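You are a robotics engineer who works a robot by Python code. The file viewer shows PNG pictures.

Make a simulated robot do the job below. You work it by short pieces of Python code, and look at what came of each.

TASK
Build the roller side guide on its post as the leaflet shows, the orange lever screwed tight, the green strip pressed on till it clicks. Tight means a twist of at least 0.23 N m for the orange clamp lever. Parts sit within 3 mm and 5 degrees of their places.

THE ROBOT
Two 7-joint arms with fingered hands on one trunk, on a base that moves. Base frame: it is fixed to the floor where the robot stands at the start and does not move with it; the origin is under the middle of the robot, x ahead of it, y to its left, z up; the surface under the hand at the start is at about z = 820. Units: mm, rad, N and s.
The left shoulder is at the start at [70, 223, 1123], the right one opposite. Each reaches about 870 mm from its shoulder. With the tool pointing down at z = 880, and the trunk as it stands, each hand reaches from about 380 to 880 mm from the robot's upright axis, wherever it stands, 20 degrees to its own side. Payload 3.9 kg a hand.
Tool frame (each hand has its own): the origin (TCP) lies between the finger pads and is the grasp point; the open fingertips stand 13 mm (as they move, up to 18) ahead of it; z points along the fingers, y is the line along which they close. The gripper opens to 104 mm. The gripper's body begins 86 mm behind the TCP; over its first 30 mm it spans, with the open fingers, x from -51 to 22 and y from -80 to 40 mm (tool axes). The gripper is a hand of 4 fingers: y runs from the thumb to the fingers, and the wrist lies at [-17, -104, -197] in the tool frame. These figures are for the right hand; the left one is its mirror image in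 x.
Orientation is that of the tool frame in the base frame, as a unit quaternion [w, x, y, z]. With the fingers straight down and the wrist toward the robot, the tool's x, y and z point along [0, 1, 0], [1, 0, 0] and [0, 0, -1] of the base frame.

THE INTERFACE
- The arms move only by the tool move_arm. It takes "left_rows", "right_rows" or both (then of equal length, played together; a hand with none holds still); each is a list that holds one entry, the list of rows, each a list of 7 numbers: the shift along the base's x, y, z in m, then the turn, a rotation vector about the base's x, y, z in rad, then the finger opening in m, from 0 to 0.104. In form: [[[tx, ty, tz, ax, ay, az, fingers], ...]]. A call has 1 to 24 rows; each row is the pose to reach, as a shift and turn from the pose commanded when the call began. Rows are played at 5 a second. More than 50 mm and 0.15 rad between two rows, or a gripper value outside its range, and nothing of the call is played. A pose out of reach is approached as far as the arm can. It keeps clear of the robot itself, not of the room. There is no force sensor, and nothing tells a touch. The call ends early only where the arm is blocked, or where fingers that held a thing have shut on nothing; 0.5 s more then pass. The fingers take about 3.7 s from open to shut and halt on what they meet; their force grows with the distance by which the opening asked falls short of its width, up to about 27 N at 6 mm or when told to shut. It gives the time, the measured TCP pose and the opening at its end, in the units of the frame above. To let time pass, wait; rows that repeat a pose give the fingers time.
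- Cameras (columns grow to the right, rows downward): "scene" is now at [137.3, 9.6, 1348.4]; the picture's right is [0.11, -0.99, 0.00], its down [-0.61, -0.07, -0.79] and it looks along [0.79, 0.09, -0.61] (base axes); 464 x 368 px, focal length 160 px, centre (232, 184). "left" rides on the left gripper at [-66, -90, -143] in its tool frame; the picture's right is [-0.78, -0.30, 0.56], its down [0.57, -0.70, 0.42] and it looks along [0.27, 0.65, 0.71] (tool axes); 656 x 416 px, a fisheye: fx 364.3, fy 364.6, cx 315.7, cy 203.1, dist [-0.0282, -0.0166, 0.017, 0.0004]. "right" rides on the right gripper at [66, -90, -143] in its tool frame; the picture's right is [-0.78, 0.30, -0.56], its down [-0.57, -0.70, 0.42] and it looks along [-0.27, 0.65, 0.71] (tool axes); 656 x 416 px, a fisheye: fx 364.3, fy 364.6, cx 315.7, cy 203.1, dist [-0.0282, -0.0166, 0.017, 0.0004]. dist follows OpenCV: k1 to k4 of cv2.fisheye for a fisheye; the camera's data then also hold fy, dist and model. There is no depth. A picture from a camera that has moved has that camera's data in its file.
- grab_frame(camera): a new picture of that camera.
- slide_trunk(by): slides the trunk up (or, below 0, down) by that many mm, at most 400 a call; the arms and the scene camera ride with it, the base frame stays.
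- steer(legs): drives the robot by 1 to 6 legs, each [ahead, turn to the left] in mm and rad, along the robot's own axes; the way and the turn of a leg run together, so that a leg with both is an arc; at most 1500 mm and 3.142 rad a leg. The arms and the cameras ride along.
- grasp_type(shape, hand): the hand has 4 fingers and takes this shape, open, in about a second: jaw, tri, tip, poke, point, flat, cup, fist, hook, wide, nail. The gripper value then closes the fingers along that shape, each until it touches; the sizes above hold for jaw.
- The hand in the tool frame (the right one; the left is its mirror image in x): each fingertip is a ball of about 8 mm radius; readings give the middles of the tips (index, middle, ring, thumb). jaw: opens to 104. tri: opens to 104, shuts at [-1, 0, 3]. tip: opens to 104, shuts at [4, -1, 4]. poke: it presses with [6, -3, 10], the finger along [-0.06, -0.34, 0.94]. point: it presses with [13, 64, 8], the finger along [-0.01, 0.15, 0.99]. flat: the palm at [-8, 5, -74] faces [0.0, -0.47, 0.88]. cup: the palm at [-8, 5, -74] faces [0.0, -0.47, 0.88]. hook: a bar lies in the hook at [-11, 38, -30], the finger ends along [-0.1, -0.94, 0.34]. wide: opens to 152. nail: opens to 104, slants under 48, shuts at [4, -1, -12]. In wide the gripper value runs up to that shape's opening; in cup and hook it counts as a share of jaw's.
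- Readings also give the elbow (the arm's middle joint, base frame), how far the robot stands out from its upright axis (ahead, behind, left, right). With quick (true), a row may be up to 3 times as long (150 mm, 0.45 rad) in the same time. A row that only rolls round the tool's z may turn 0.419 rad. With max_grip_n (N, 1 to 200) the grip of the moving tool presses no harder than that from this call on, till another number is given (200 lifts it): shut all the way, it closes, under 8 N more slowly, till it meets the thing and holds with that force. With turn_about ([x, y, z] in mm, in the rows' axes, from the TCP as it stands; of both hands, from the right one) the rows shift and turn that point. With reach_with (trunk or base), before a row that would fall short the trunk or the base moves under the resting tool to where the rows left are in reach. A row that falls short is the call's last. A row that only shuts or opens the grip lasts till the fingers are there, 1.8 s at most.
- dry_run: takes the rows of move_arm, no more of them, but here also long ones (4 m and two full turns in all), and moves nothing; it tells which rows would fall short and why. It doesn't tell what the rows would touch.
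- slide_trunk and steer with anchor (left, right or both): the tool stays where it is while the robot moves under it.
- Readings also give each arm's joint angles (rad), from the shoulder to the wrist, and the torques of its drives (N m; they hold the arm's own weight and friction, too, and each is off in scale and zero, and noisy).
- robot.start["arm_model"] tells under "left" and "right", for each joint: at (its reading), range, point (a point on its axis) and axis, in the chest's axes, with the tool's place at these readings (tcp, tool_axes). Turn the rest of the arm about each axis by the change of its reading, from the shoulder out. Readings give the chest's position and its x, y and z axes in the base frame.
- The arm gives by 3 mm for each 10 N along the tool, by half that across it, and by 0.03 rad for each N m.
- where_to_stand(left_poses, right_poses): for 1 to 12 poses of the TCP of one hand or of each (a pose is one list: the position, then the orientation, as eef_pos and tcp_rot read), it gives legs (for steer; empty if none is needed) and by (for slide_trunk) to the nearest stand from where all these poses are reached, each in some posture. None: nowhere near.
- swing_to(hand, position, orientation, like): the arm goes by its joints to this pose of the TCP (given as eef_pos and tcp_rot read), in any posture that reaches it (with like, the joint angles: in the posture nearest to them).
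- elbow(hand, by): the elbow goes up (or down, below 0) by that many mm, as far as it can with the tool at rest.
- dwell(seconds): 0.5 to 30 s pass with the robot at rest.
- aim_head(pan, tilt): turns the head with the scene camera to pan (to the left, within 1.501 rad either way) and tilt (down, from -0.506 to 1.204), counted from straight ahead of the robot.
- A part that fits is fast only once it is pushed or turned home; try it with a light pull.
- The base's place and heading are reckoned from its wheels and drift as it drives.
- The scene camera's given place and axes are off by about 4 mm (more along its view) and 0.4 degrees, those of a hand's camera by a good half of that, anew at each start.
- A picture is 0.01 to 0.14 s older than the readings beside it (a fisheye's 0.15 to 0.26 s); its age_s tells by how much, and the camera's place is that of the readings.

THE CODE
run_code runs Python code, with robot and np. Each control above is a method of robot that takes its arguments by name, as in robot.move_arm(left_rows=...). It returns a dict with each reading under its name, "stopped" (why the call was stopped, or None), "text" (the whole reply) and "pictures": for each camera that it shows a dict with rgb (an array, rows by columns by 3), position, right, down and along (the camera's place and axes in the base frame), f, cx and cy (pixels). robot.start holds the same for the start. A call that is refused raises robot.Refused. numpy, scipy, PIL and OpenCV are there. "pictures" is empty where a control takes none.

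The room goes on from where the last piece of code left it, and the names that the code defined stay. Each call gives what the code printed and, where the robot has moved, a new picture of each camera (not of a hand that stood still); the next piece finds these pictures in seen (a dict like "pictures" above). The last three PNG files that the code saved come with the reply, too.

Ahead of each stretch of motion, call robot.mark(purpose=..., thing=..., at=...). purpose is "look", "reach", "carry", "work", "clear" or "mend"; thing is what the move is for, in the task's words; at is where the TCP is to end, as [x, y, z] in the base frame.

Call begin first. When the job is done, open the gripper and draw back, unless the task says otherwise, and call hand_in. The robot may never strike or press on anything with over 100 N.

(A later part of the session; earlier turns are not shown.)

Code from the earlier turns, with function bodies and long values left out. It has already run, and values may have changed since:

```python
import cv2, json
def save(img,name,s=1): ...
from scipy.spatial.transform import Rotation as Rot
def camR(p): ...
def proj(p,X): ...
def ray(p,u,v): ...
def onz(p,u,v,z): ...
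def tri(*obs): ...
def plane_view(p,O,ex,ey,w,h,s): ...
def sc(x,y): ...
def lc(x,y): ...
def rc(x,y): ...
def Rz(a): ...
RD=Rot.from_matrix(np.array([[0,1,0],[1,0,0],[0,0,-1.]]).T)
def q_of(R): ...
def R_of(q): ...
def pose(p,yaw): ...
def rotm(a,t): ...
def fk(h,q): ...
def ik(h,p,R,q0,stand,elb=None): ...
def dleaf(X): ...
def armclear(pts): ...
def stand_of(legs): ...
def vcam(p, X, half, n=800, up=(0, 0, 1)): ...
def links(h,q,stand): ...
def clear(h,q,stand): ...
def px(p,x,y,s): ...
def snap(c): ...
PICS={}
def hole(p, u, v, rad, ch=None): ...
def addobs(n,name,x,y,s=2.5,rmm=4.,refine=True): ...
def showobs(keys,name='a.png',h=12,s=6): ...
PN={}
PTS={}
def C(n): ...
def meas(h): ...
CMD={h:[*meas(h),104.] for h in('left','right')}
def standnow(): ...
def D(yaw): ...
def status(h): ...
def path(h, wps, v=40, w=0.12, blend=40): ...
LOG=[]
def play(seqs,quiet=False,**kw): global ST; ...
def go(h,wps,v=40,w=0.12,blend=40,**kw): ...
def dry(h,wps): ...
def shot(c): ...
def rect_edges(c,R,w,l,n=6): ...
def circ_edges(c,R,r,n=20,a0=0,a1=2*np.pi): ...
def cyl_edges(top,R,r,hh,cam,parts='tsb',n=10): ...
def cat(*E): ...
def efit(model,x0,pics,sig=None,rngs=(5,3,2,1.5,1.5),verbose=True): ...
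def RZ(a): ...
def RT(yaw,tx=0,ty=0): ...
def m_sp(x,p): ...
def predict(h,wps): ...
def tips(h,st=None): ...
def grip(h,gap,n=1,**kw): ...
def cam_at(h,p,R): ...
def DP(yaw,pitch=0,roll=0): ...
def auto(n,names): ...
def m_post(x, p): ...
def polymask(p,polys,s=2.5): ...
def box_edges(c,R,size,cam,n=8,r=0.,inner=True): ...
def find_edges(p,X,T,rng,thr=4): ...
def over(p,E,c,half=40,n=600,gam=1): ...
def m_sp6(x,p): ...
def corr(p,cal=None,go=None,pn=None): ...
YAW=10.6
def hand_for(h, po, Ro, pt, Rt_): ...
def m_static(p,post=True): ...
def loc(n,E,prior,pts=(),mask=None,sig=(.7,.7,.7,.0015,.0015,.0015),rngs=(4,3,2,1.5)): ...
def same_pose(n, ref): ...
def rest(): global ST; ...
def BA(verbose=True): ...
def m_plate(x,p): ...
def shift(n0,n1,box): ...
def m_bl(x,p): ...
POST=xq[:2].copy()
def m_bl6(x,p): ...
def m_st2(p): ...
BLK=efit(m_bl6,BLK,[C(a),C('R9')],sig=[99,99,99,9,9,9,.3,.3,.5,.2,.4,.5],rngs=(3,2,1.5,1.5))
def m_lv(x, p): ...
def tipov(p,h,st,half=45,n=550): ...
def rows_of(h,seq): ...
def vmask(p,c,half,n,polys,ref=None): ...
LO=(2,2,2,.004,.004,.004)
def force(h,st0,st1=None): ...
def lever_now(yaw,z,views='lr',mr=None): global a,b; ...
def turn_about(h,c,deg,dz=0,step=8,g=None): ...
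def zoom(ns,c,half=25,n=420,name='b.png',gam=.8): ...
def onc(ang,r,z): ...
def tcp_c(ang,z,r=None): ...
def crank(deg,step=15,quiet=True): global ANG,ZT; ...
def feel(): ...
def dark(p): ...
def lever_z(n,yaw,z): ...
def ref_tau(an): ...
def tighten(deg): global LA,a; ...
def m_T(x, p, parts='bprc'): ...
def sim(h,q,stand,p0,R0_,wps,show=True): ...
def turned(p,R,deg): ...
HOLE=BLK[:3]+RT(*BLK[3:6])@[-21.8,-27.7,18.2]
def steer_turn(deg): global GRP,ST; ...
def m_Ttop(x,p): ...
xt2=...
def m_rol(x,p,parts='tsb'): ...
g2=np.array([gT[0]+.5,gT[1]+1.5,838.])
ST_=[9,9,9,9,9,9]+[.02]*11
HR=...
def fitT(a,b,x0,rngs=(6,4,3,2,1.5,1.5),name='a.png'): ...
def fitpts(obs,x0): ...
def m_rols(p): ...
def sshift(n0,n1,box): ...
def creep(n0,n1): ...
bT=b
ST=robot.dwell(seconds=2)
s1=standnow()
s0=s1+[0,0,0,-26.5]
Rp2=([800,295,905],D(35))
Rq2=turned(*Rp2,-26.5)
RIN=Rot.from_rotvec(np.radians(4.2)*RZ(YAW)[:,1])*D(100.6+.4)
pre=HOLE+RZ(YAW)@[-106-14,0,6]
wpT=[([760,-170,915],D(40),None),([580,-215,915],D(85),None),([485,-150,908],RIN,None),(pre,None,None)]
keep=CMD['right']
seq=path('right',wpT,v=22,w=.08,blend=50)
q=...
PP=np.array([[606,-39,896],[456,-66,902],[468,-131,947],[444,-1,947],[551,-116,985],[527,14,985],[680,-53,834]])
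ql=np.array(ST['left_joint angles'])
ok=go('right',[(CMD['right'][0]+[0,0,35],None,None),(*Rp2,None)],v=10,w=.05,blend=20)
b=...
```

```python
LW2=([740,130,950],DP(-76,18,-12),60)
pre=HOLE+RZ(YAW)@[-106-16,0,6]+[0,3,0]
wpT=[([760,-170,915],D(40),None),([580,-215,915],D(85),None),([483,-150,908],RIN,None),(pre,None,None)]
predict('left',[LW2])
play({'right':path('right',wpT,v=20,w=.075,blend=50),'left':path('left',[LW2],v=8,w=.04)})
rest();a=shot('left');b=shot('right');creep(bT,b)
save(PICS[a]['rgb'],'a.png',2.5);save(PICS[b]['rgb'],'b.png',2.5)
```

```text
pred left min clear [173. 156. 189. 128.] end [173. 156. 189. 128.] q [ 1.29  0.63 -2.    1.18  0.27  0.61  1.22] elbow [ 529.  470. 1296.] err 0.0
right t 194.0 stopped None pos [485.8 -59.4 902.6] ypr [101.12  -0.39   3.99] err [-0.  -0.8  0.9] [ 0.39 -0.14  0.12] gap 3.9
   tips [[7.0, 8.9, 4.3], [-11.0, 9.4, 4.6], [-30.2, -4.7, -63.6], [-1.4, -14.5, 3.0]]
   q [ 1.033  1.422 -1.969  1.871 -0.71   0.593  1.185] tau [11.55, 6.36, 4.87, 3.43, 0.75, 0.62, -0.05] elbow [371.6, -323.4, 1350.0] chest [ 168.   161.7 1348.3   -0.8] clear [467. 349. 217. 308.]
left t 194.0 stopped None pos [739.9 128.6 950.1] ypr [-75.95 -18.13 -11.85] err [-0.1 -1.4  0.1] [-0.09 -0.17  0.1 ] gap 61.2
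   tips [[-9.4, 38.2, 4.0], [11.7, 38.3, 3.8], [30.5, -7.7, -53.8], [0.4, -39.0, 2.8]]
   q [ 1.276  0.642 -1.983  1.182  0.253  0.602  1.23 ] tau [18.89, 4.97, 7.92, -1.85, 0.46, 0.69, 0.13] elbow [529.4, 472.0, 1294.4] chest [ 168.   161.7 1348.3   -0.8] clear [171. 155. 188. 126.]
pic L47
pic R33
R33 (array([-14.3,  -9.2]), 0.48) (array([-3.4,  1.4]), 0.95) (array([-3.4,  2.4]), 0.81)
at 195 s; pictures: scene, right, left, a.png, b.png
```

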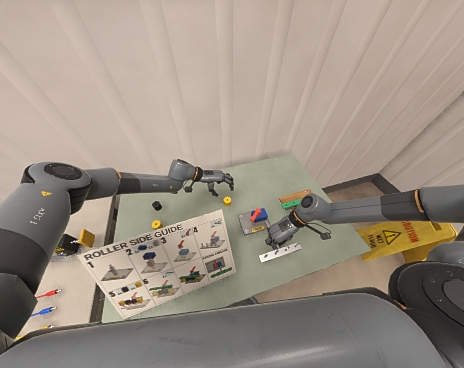

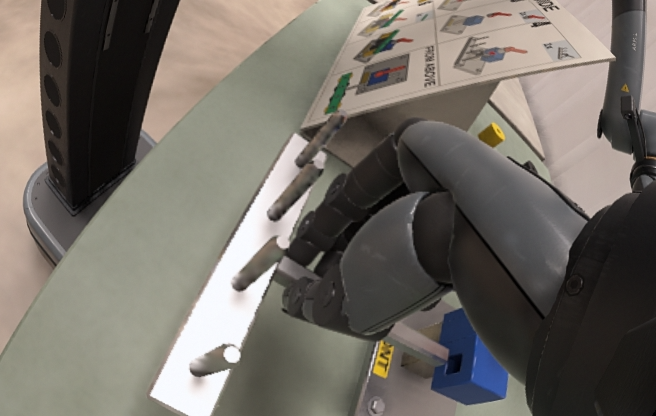

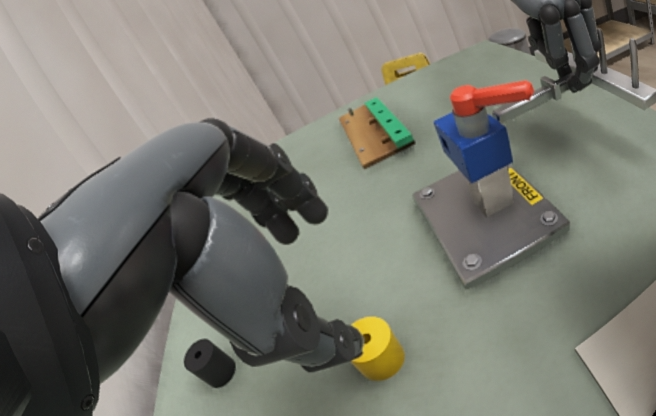

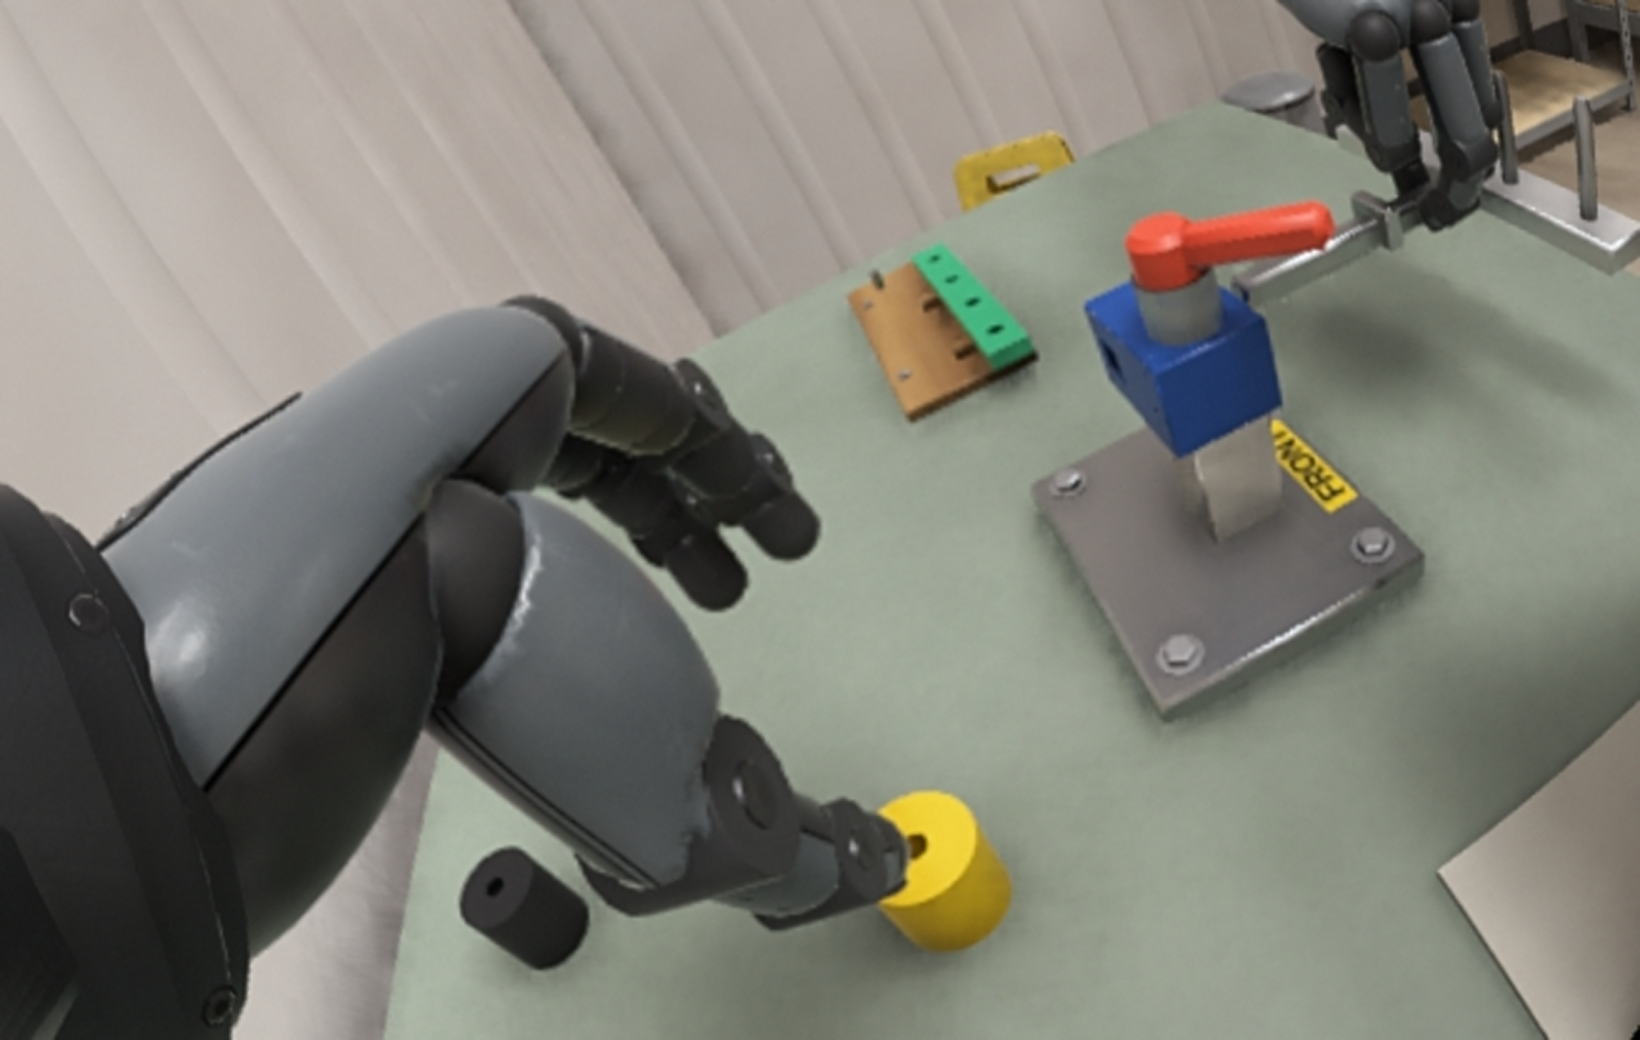

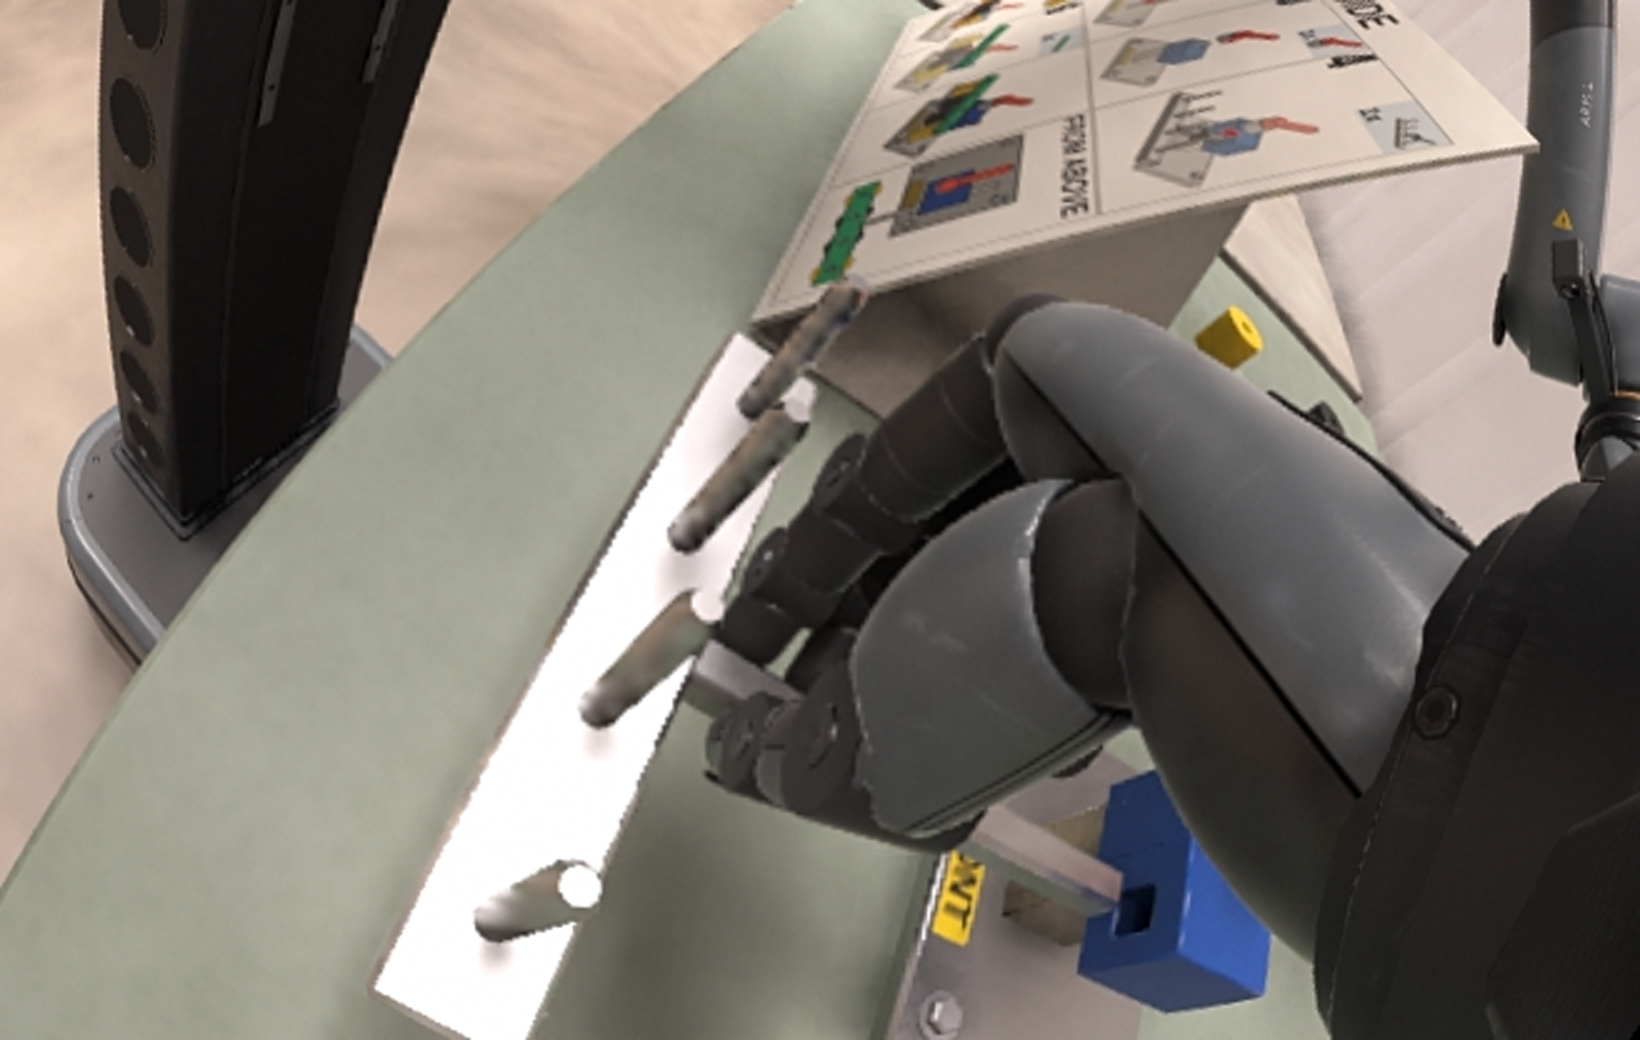

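```python
import inspect
print(a,b, xt2, ST_, LO, HOLE, BLK)
save(PICS['L47']['rgb'],'a.png',2); save(PICS['R33']['rgb'],'b.png',2)
```

```text
L47 R33 [752.353 381.13  833.638 -78.8     0.027   0.018  25.589 173.965  12.     11.251   6.    138.007  64.285   7.486  24.065  17.189   3.849] [9, 9, 9, 9, 9, 9, 0.02, 0.02, 0.02, 0.02, 0.02, 0.02, 0.02, 0.02, 0.02, 0.02, 0.02] (2, 2, 2, 0.004, 0.004, 0.004) [605.728 -39.121 895.728] [621.999  -7.81  877.599  10.74    0.106  -0.047  43.341  61.715  35.793  12.94   27.72   17.322]
at 195 s; pictures: a.png, b.png
```

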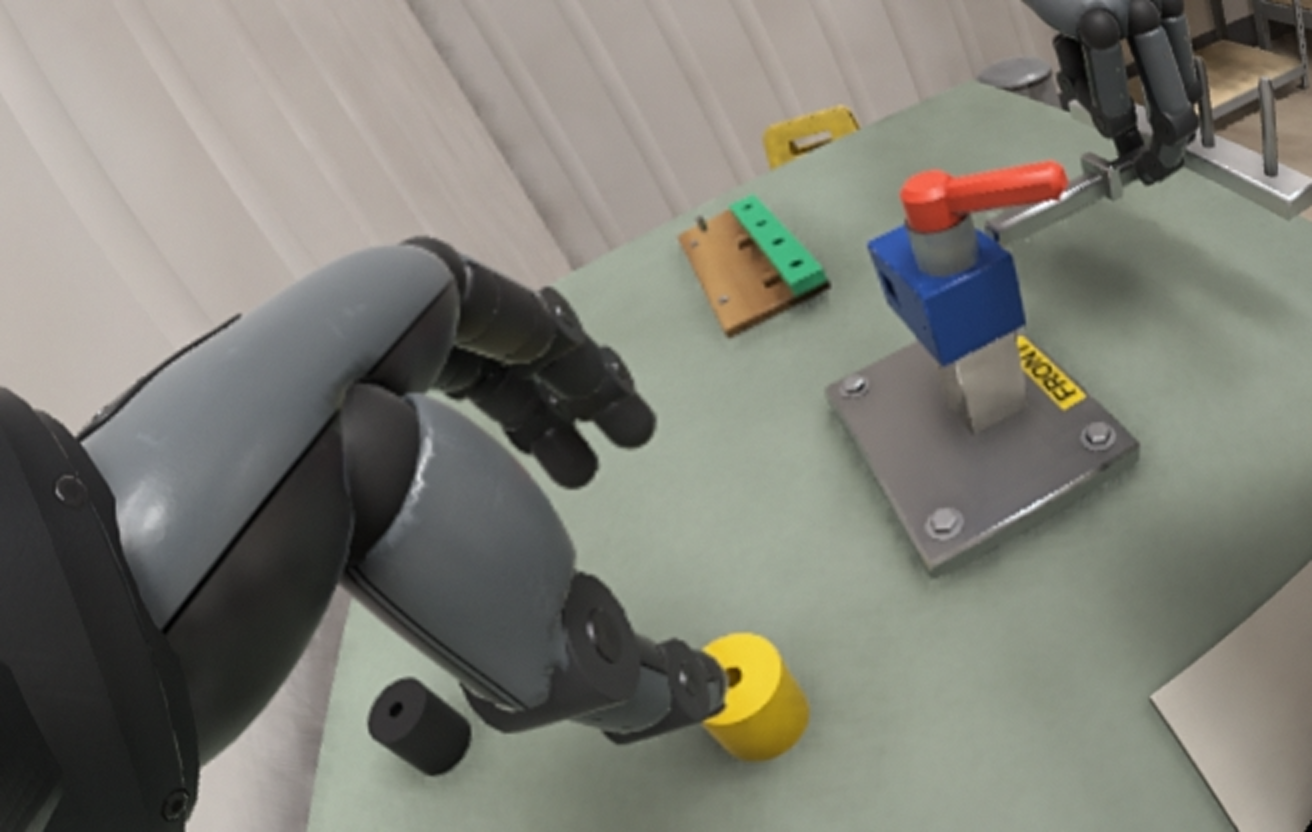

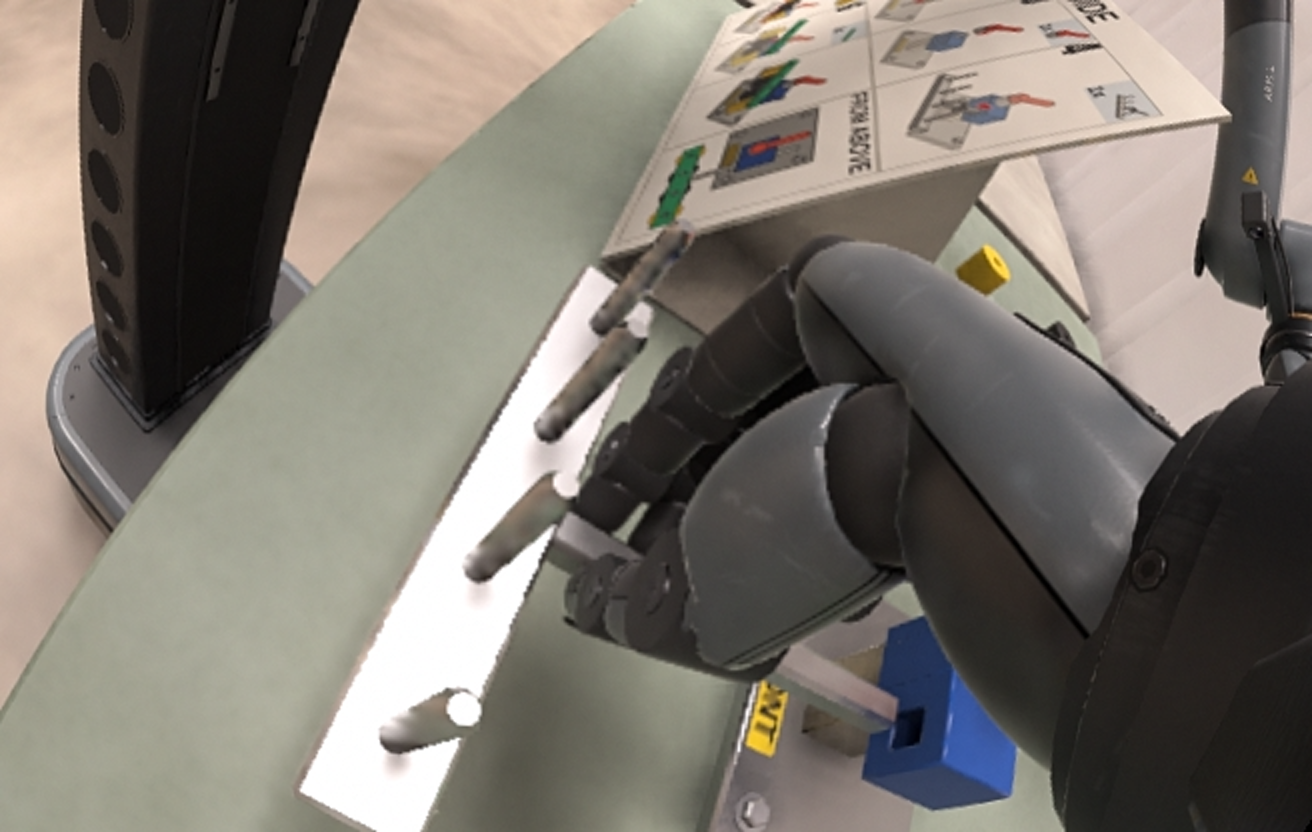

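```python
pa=loc('L47',m_st2,np.zeros(6),pts=['s1','s2','s3','s4'],sig=LO,rngs=(6,4,3,2,1.5))
pb=loc('R33',m_st2,np.zeros(6),mask=HR,sig=(1.2,1.2,1.2,.002,.002,.002),rngs=(6,4,3,2,1.5))
save(np.hstack([over(pa,m_st2(pa),[615,-20,870],75,700,.8),over(pb,m_st2(pb),[605,-30,875],60,700,.8)]),'a.png')
```

```text
loc L47 [-0.75  3.55 -0.7 ] [-2.7  9.2  4.5] med 0.42 167 [[-0.4, 0.1], [-0.3, 0.1], [0.2, -0.3], [-0.0, -0.1]]
loc R33 [ 0.27  1.53 -1.36] [-0.2 -0.2  1.8] med 0.42 46 []
at 195 s; pictures: a.png
```

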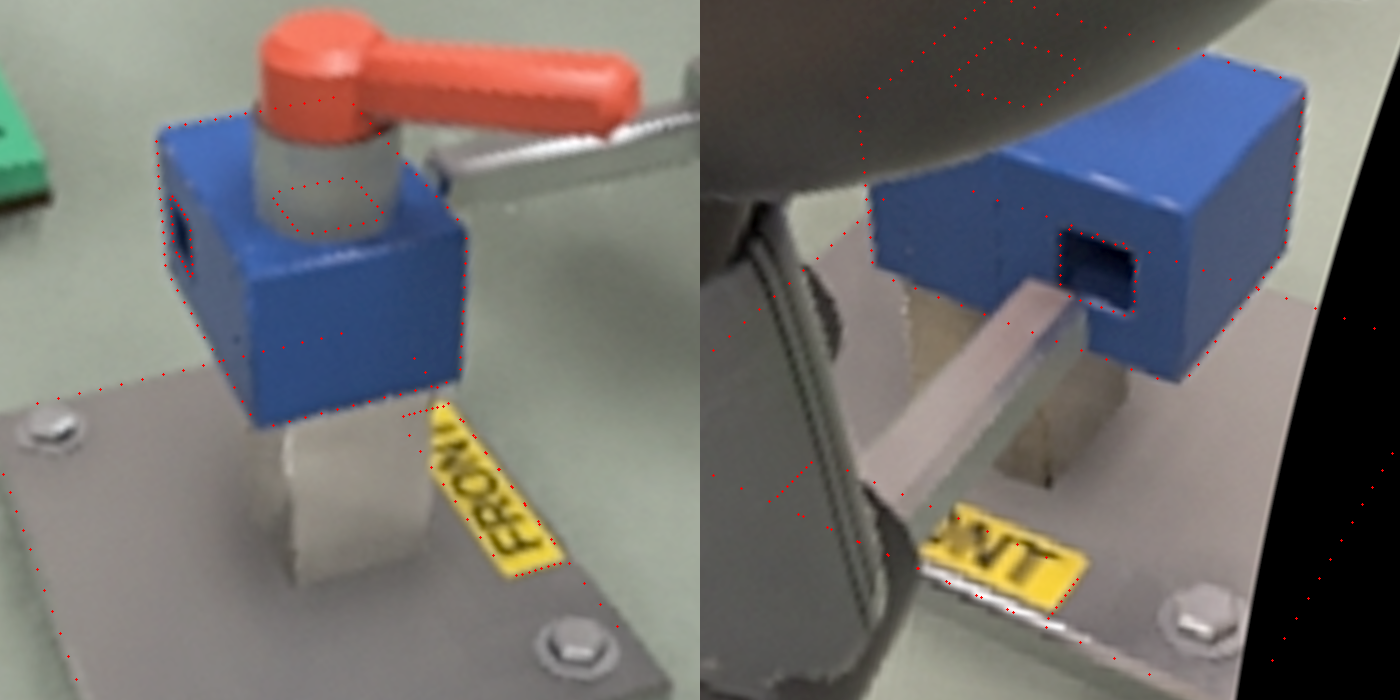

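```python
xa=fitT('L47','R33',[454.5,-67,902,10.6,0,0],rngs=(7,5,4,3,2,1.5,1.5))
Rb=RT(10.7);R=RT(*xa[3:6]);tp=xa[:3]+R@[138,0,-6];print('tip in hole frame',Rb.T@(tp-HOLE),'origin',Rb.T@(xa[:3]+R@[0,0,-6]-HOLE))
save(np.hstack([over(C(n),m_T(xa,C(n)),tp-Rb[:,0]*20,45,700,.8) for n in('L47','R33')]),'b.png')
```

```text
T [458.85 -67.19 901.65  10.88  -0.88  -1.07] rod pitch 0.89 roll -1.06 tip [594.46 -41.22 897.79]
tip in hole frame [-11.463   0.034   2.058] origin [-149.446   -0.422   -0.081]
at 195 s; pictures: a.png, b.png
```

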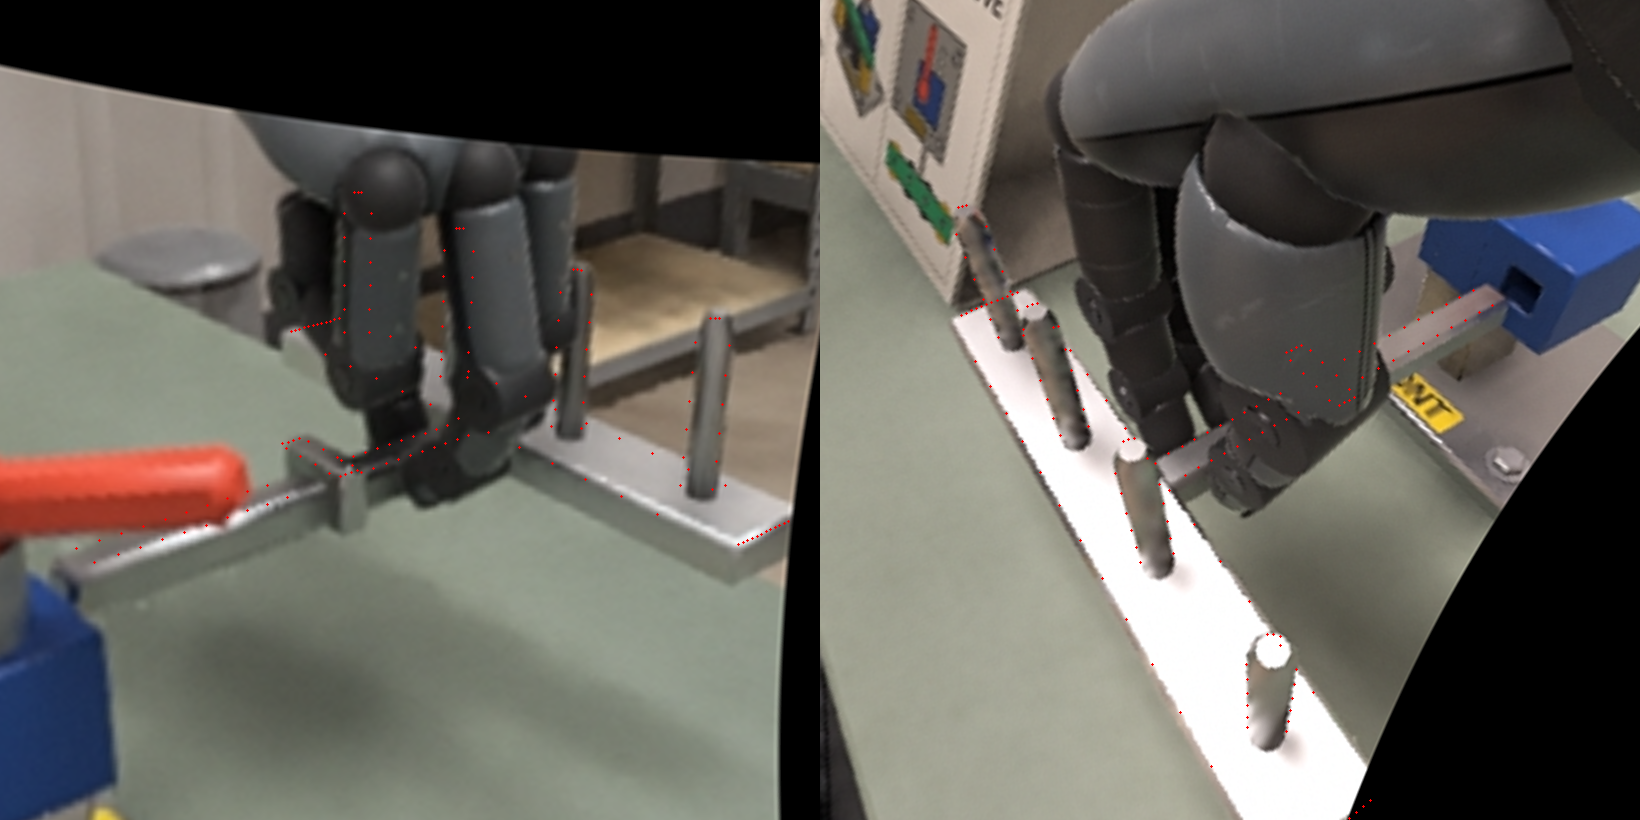

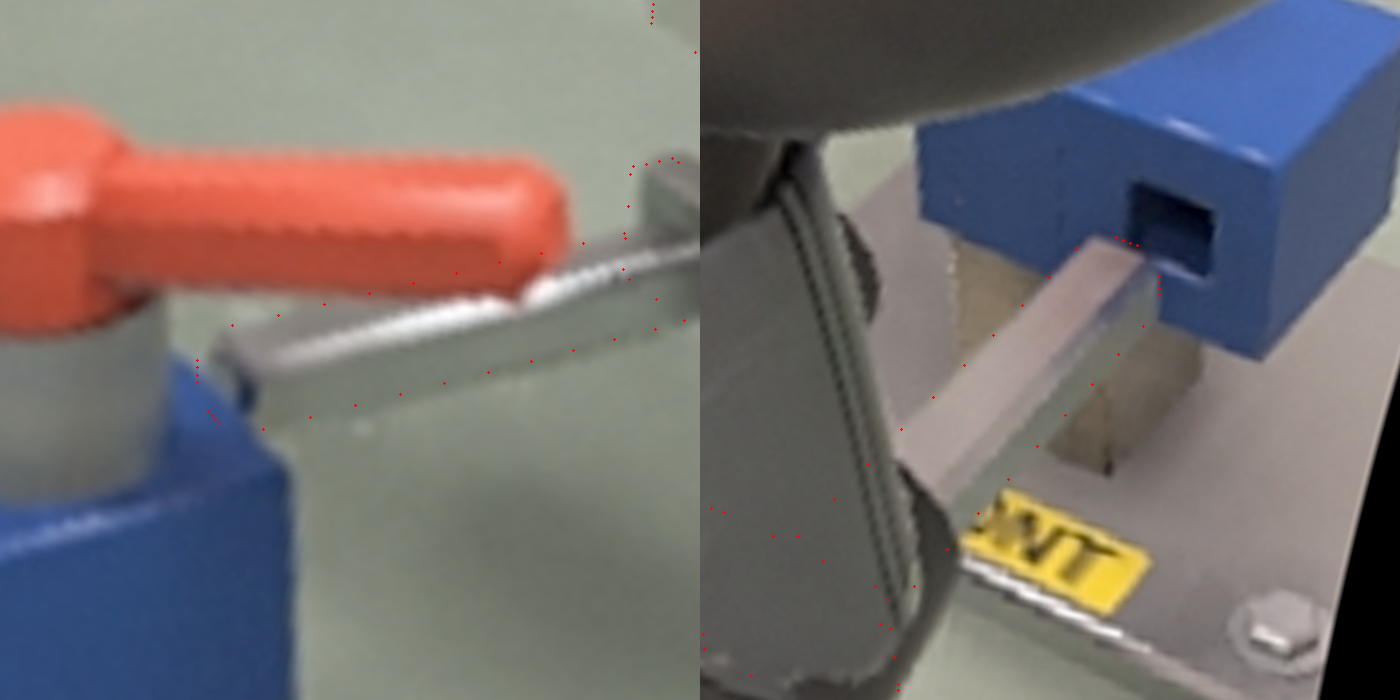

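```python
def m_rod(x,p,L=45,inner=True):
    # x: tip in hole frame (3), yaw, pitch, roll, width
    R=(Rz(10.7+x[3])*Rot.from_euler('y',-x[4],degrees=True)*Rot.from_euler('x',x[5],degrees=True)).as_matrix();t=HOLE+Rb@x[:3]
    X,T=box_edges(t-R[:,0]*L/2,R,[L,x[6],x[6]],p['position'],n=10,r=1.5,inner=False);al=abs(T@R[:,0])>.9
    return X,T*(al|(((X-t)@R[:,0]>-4)&(np.arange(len(X))%10>1)&(np.arange(len(X))%10<8)))[:,None]
def holeE(d=0): return rect_edges(HOLE+Rb[:,0]*d,Rb[:,[1,2,0]],13.6,13.6,8)
ims=[]
for n in('L47','R33'):
    ims.append(over(C(n),None,HOLE-Rb[:,0]*15,28,800,.8))
save(np.hstack(ims),'a.png')
for n in('L47','R33'):
    print(n,Rb.T@(C(n)['position']-HOLE))
xr=efit(m_rod,[-13,0,1.5,.2,.9,-1,11.5],[C('L47'),polymask(C('R33'),HR)],sig=[9,9,9,.3,.3,.3,.5],rngs=(2.5,2,1.5,1.2))
save(np.hstack([over(C(n),cat(m_rod(xr,C(n)),holeE()),HOLE-Rb[:,0]*15,28,800,.8) for n in('L47','R33')]),'b.png')
```

```text
L47 [118.56  276.714 172.286]
R33 [-174.32   -91.154  155.003]
fit [-13.27   0.25   1.12   0.19   0.94  -1.    11.48] sd [0.3  0.27 0.23 0.3  0.29 0.3  0.22] med px 0.19 n 23
at 195 s; pictures: a.png, b.png
```

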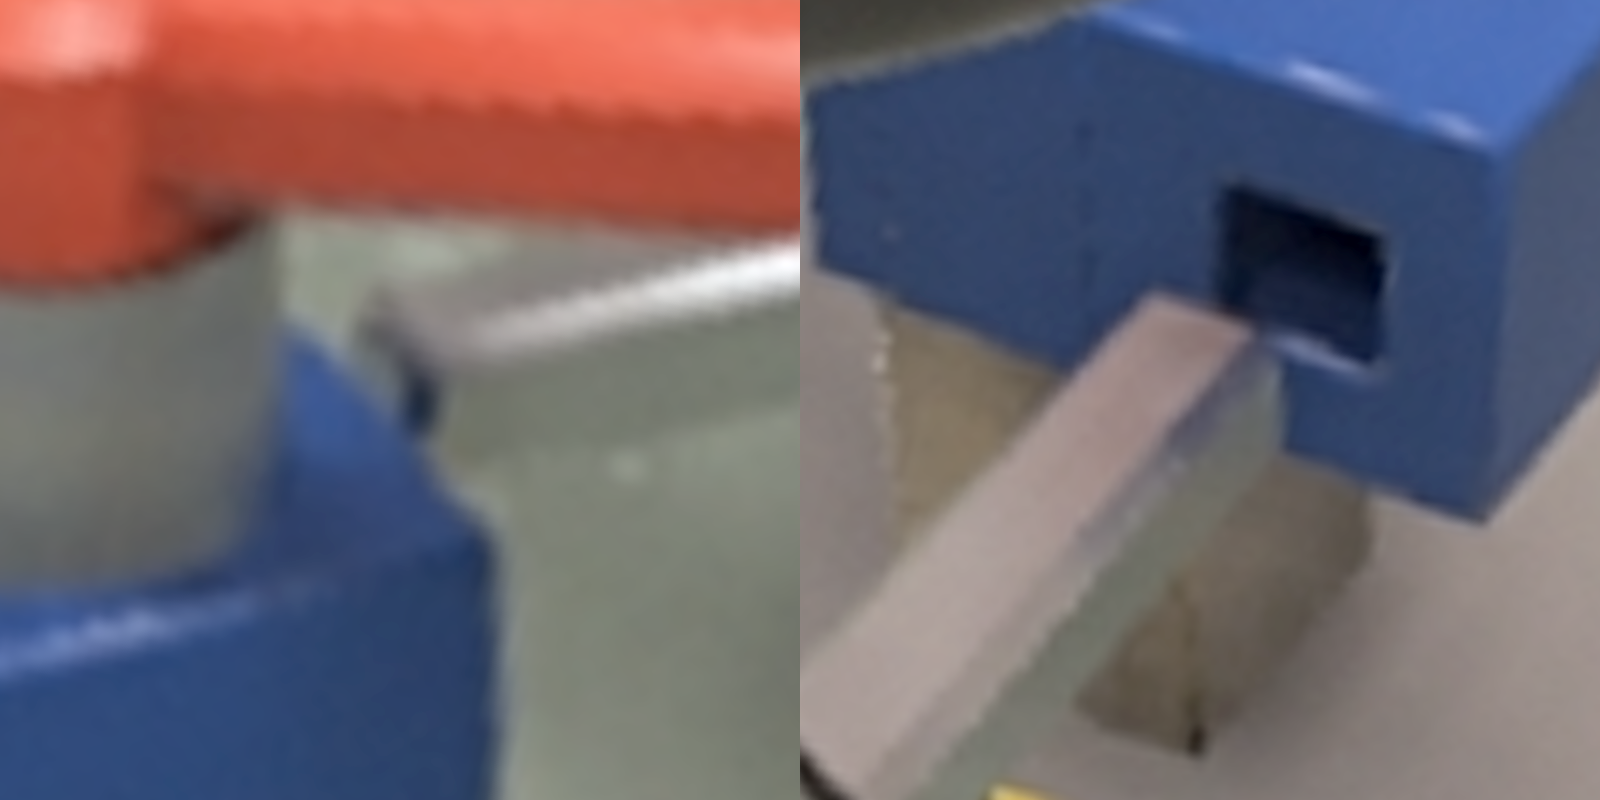

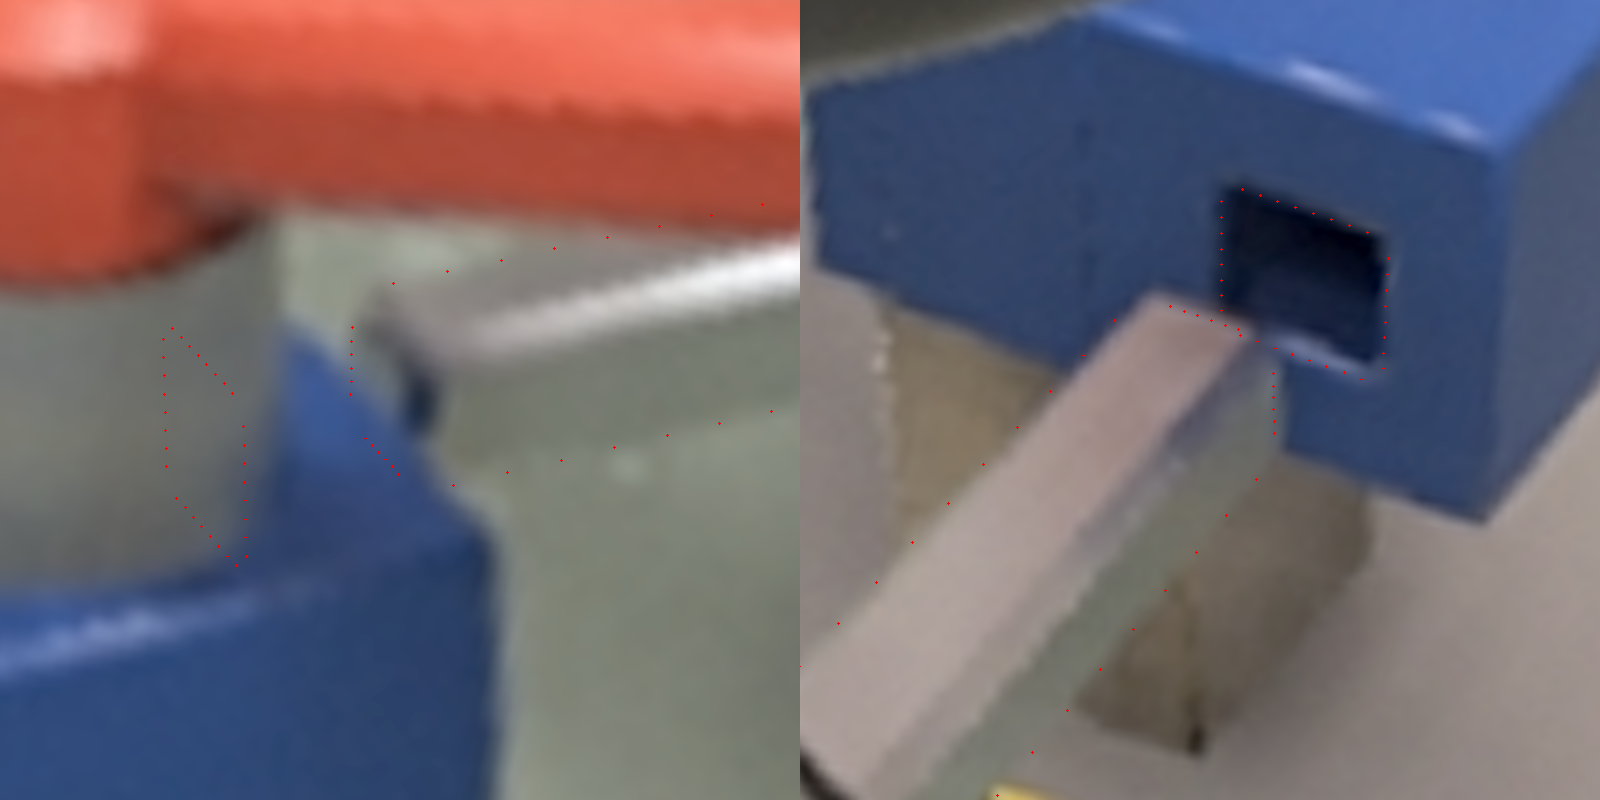

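```python
R=RT(*xa[3:6]);tip0=HOLE+Rb@[-12.4,0.15,1.5]
p1,R1=hand_for('right',tip0,R,HOLE+Rb@[-3,0,0],Rb)
print(p1,CMD['right'][0]);predict('right',[(p1,R1,None),(p1+Rb[:,0]*60,None,None)])
robot.mark(purpose='carry',thing='pin arm',at=(p1+Rb[:,0]*55).round(1).tolist())
go('right',[(p1,R1,None)],v=3,w=.01,blend=1);rest();status('right');st_free=ST
a=shot('left');b=shot('right');creep('R33',b)
pa=loc(a,m_st2,same_pose(a,'L47'),pts=['s1','s2','s3','s4'],rngs=(3,2,1.5))
pb=loc(b,m_st2,PN['R33'],mask=HR,sig=(1.2,1.2,1.2,.002,.002,.002),rngs=(4,3,2,1.5))
xb=fitT(a,b,[*(HOLE+Rb@[-141,0,6]),10.7,0,0]);R=RT(*xb[3:6]);print('tip',Rb.T@(xb[:3]+R@[138,0,-6]-HOLE))
xr=efit(m_rod,[-3.5,0,0,0,0,0,11.5],[C(a),polymask(C(b),HR)],sig=[9,9,9,.3,.3,.3,.5],rngs=(2.5,2,1.5,1.2))
save(np.hstack([over(C(n),cat(m_rod([-3,0,0,0,0,0,11.5],C(n)),holeE()),HOLE-Rb[:,0]*15,28,800,.8) for n in(a,b)]),'b.png')
```

```text
[495.12  -56.707 901.978] [485.809 -58.563 901.728]
pred right min clear [466. 340. 211. 287.] end [466. 340. 211. 287.] q [ 1.09  1.26 -1.92  1.66 -0.62  0.71  1.22] elbow [ 412. -301. 1331.] err 0.0
right t 195.9 stopped None pos [494.9 -58.3 901.7] ypr [100.97  -1.42   5.16] err [-0.2 -1.6 -0.3] [0.3  0.14 0.16] gap 3.9
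   tips [[6.9, 8.4, 3.5], [-11.0, 9.4, 4.6], [-30.2, -4.7, -63.6], [-1.4, -14.5, 3.0]]
   q [ 1.031  1.396 -1.953  1.831 -0.677  0.634  1.178] tau [10.75, 5.76, 5.78, 3.08, 0.85, 0.94, -0.09] elbow [377.8, -321.9, 1347.5] chest [ 168.2  161.8 1348.3   -0.8] clear [467. 348. 217. 306.]
right t 196.4 stopped None pos [494.6 -58.2 901.6] ypr [100.97  -1.41   5.05] err [-0.5 -1.5 -0.4] [0.31 0.02 0.16] gap 4.2
   tips [[6.9, 8.4, 3.5], [-11.0, 9.4, 4.6], [-30.2, -4.7, -63.6], [-1.4, -14.5, 3.0]]
   q [ 1.031  1.396 -1.953  1.831 -0.677  0.632  1.178] tau [11.22, 6.26, 5.64, 3.52, 0.82, 0.76, -0.04] elbow [377.8, -321.9, 1347.5] chest [ 168.1  161.8 1348.3   -0.8] clear [467. 348. 217. 305.]
pic L48
pic R34
R34 (array([-6.4, -3.6]), 0.96) (array([1.7, 3.4]), 0.98) (array([-0.6, -3.2]), 0.88)
loc L48 [-0.57  3.61 -0.75] [-2.9  9.9  4.4] med 0.34 164 [[-0.3, 0.1], [-0.2, 0.1], [0.3, -0.3], [0.1, -0.1]]
loc R34 [ 1.97  1.6  -1.45] [-1.4 -1.4  2.8] med 0.27 41 []
T [468.5  -65.79 902.17  11.66  -0.1    0.96] rod pitch -0.96 roll 0.09 tip [603.53 -37.92 893.86]
tip [-1.935  1.59  -1.867]
fit [-5.97  1.19 -1.85  0.05 -0.09  0.01 11.22] sd [0.41 0.32 0.23 0.3  0.29 0.3  0.19] med px 0.20 n 24
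at 196 s; pictures: scene, right, a.png, b.png
```

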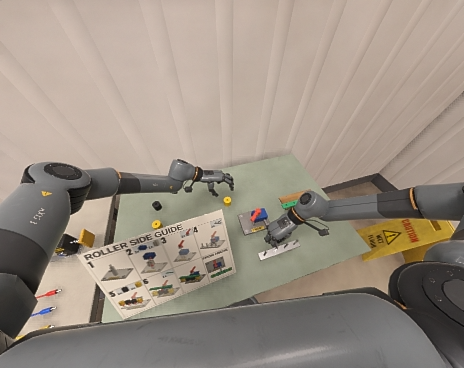

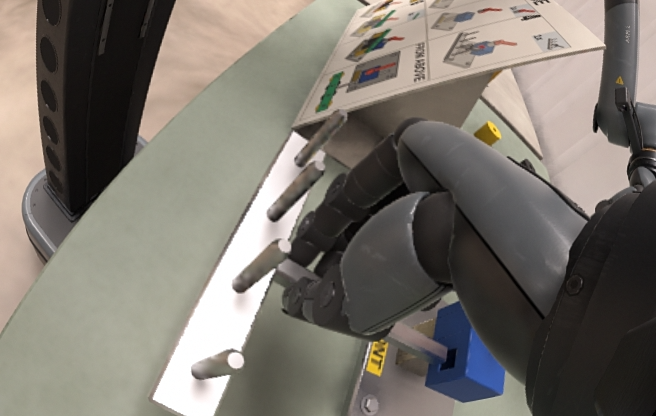

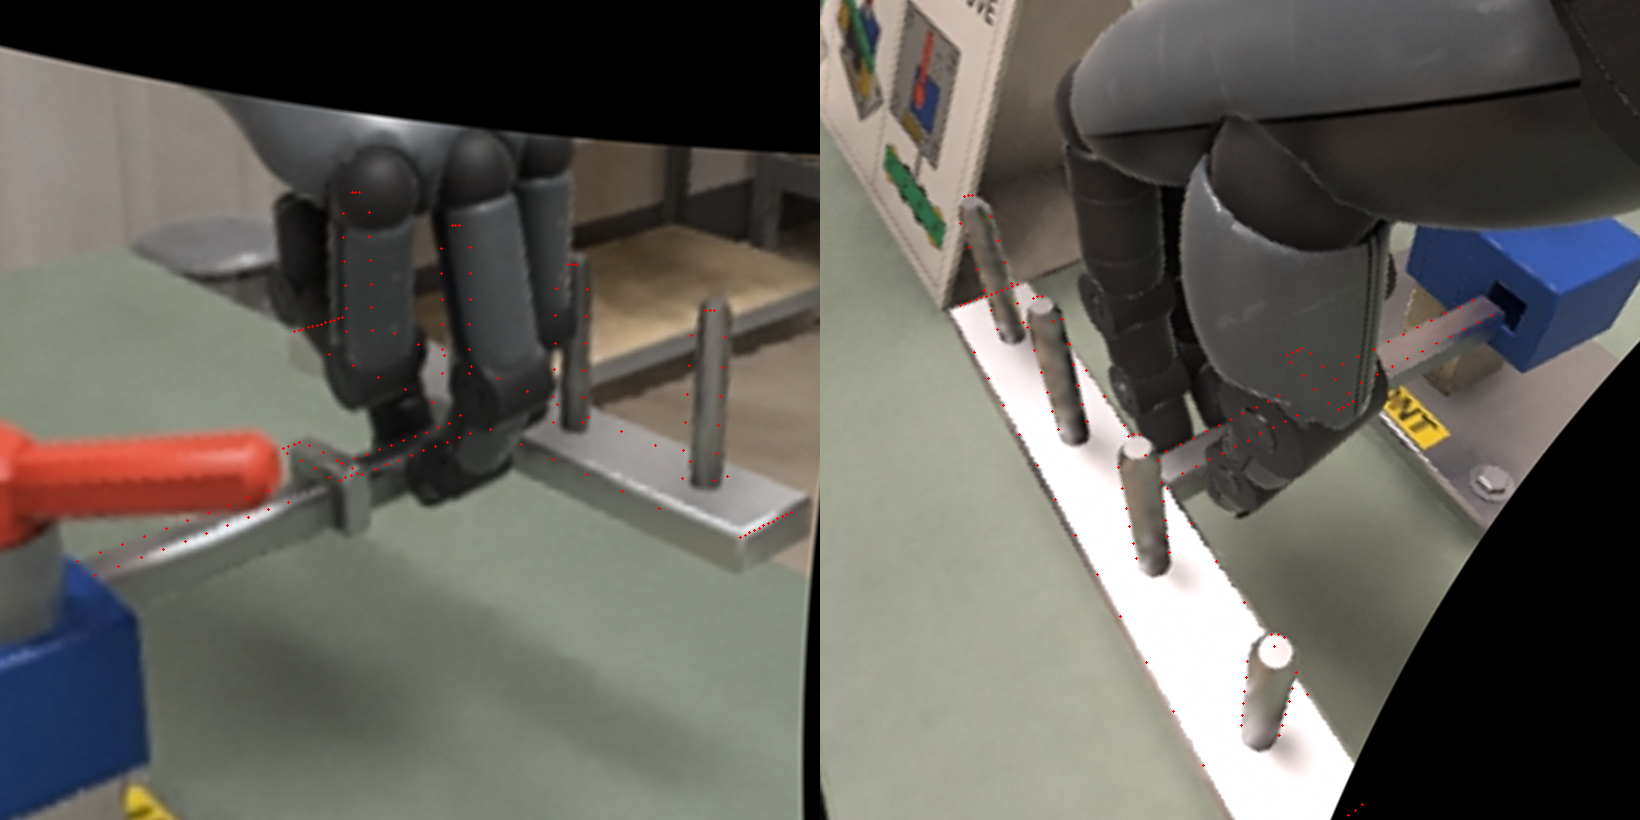

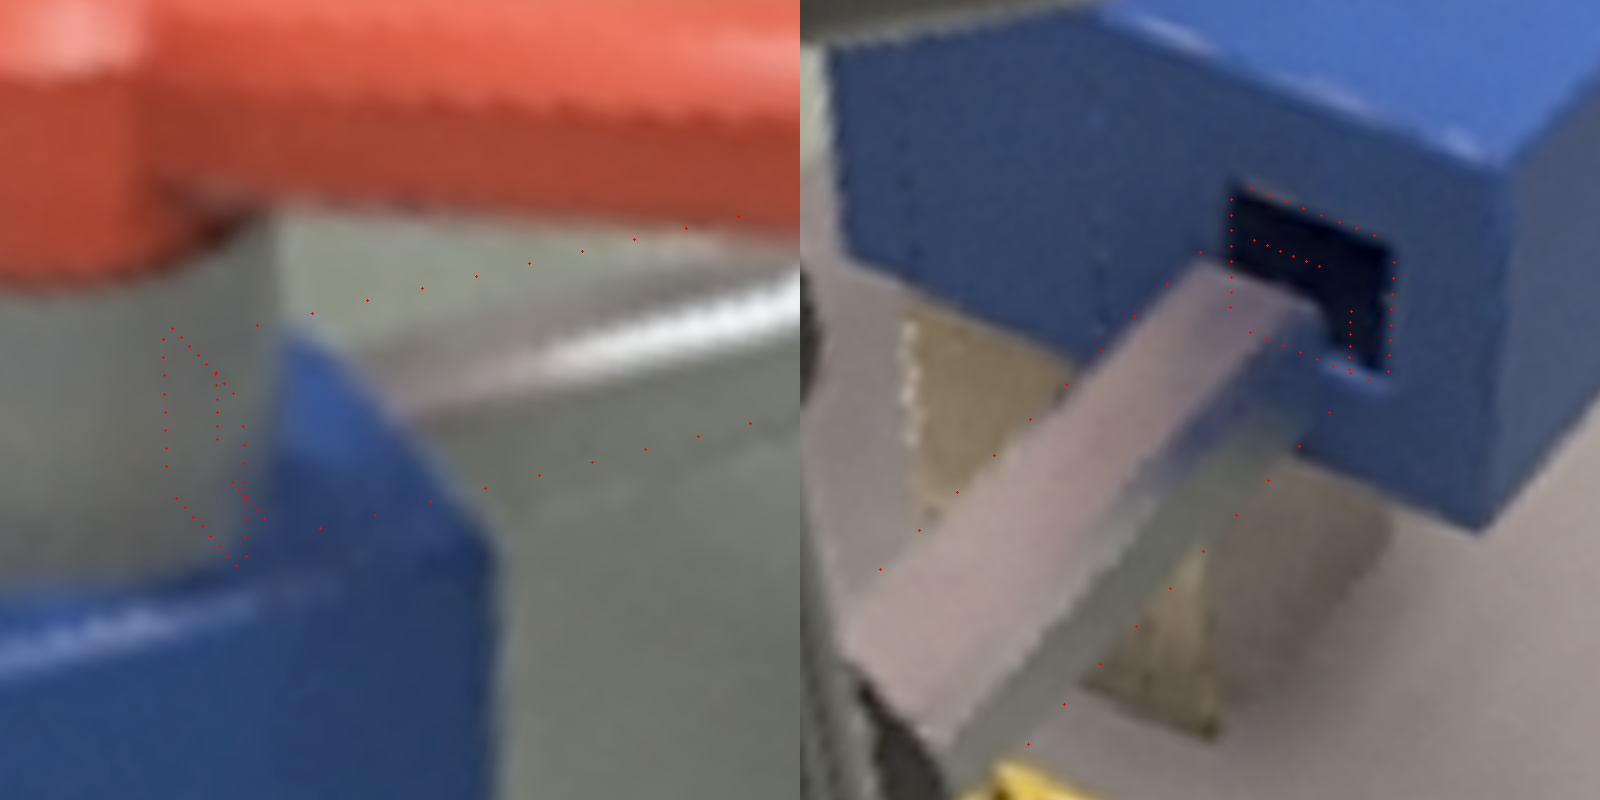

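```python
a=shot('left');b=shot('right')
def crop(n,box,s=6):
    x0,y0,x1,y1=box;return cv2.resize(PICS[n]['rgb'][y0:y1,x0:x1],None,fx=s,fy=s,interpolation=cv2.INTER_CUBIC)
def ana(n0,n1,box,s=3):
    g0,g1=[cv2.cvtColor(crop(n,box,s),cv2.COLOR_RGB2GRAY) for n in(n0,n1)];return np.dstack([g0,g1,g1])
save(ana('R33','R34',(130,90,520,416),3),'a.png');save(ana('R34',b,(130,90,520,416),3),'b.png')
print(LOG[-2][1]['right_joint angles'],LOG[-2][1]['right_eef_pos'],LOG[-2][1]['right_fingertips'],LOG[-2][1]['right_joint torques'])
print((R_of(LOG[-2][1]['right_tcp_rot'])*RD.inv()).as_euler('ZYX',degrees=True))
```

```text
pic L49
pic R35
[1.033, 1.422, -1.969, 1.871, -0.71, 0.593, 1.185] [485.8, -59.4, 902.6] [[7.0, 8.9, 4.3], [-11.0, 9.4, 4.6], [-30.2, -4.7, -63.6], [-1.4, -14.5, 3.0]] [11.55, 6.36, 4.87, 3.43, 0.75, 0.62, -0.05]
[101.123  -0.389   3.991]
at 196 s; pictures: a.png, b.png
```

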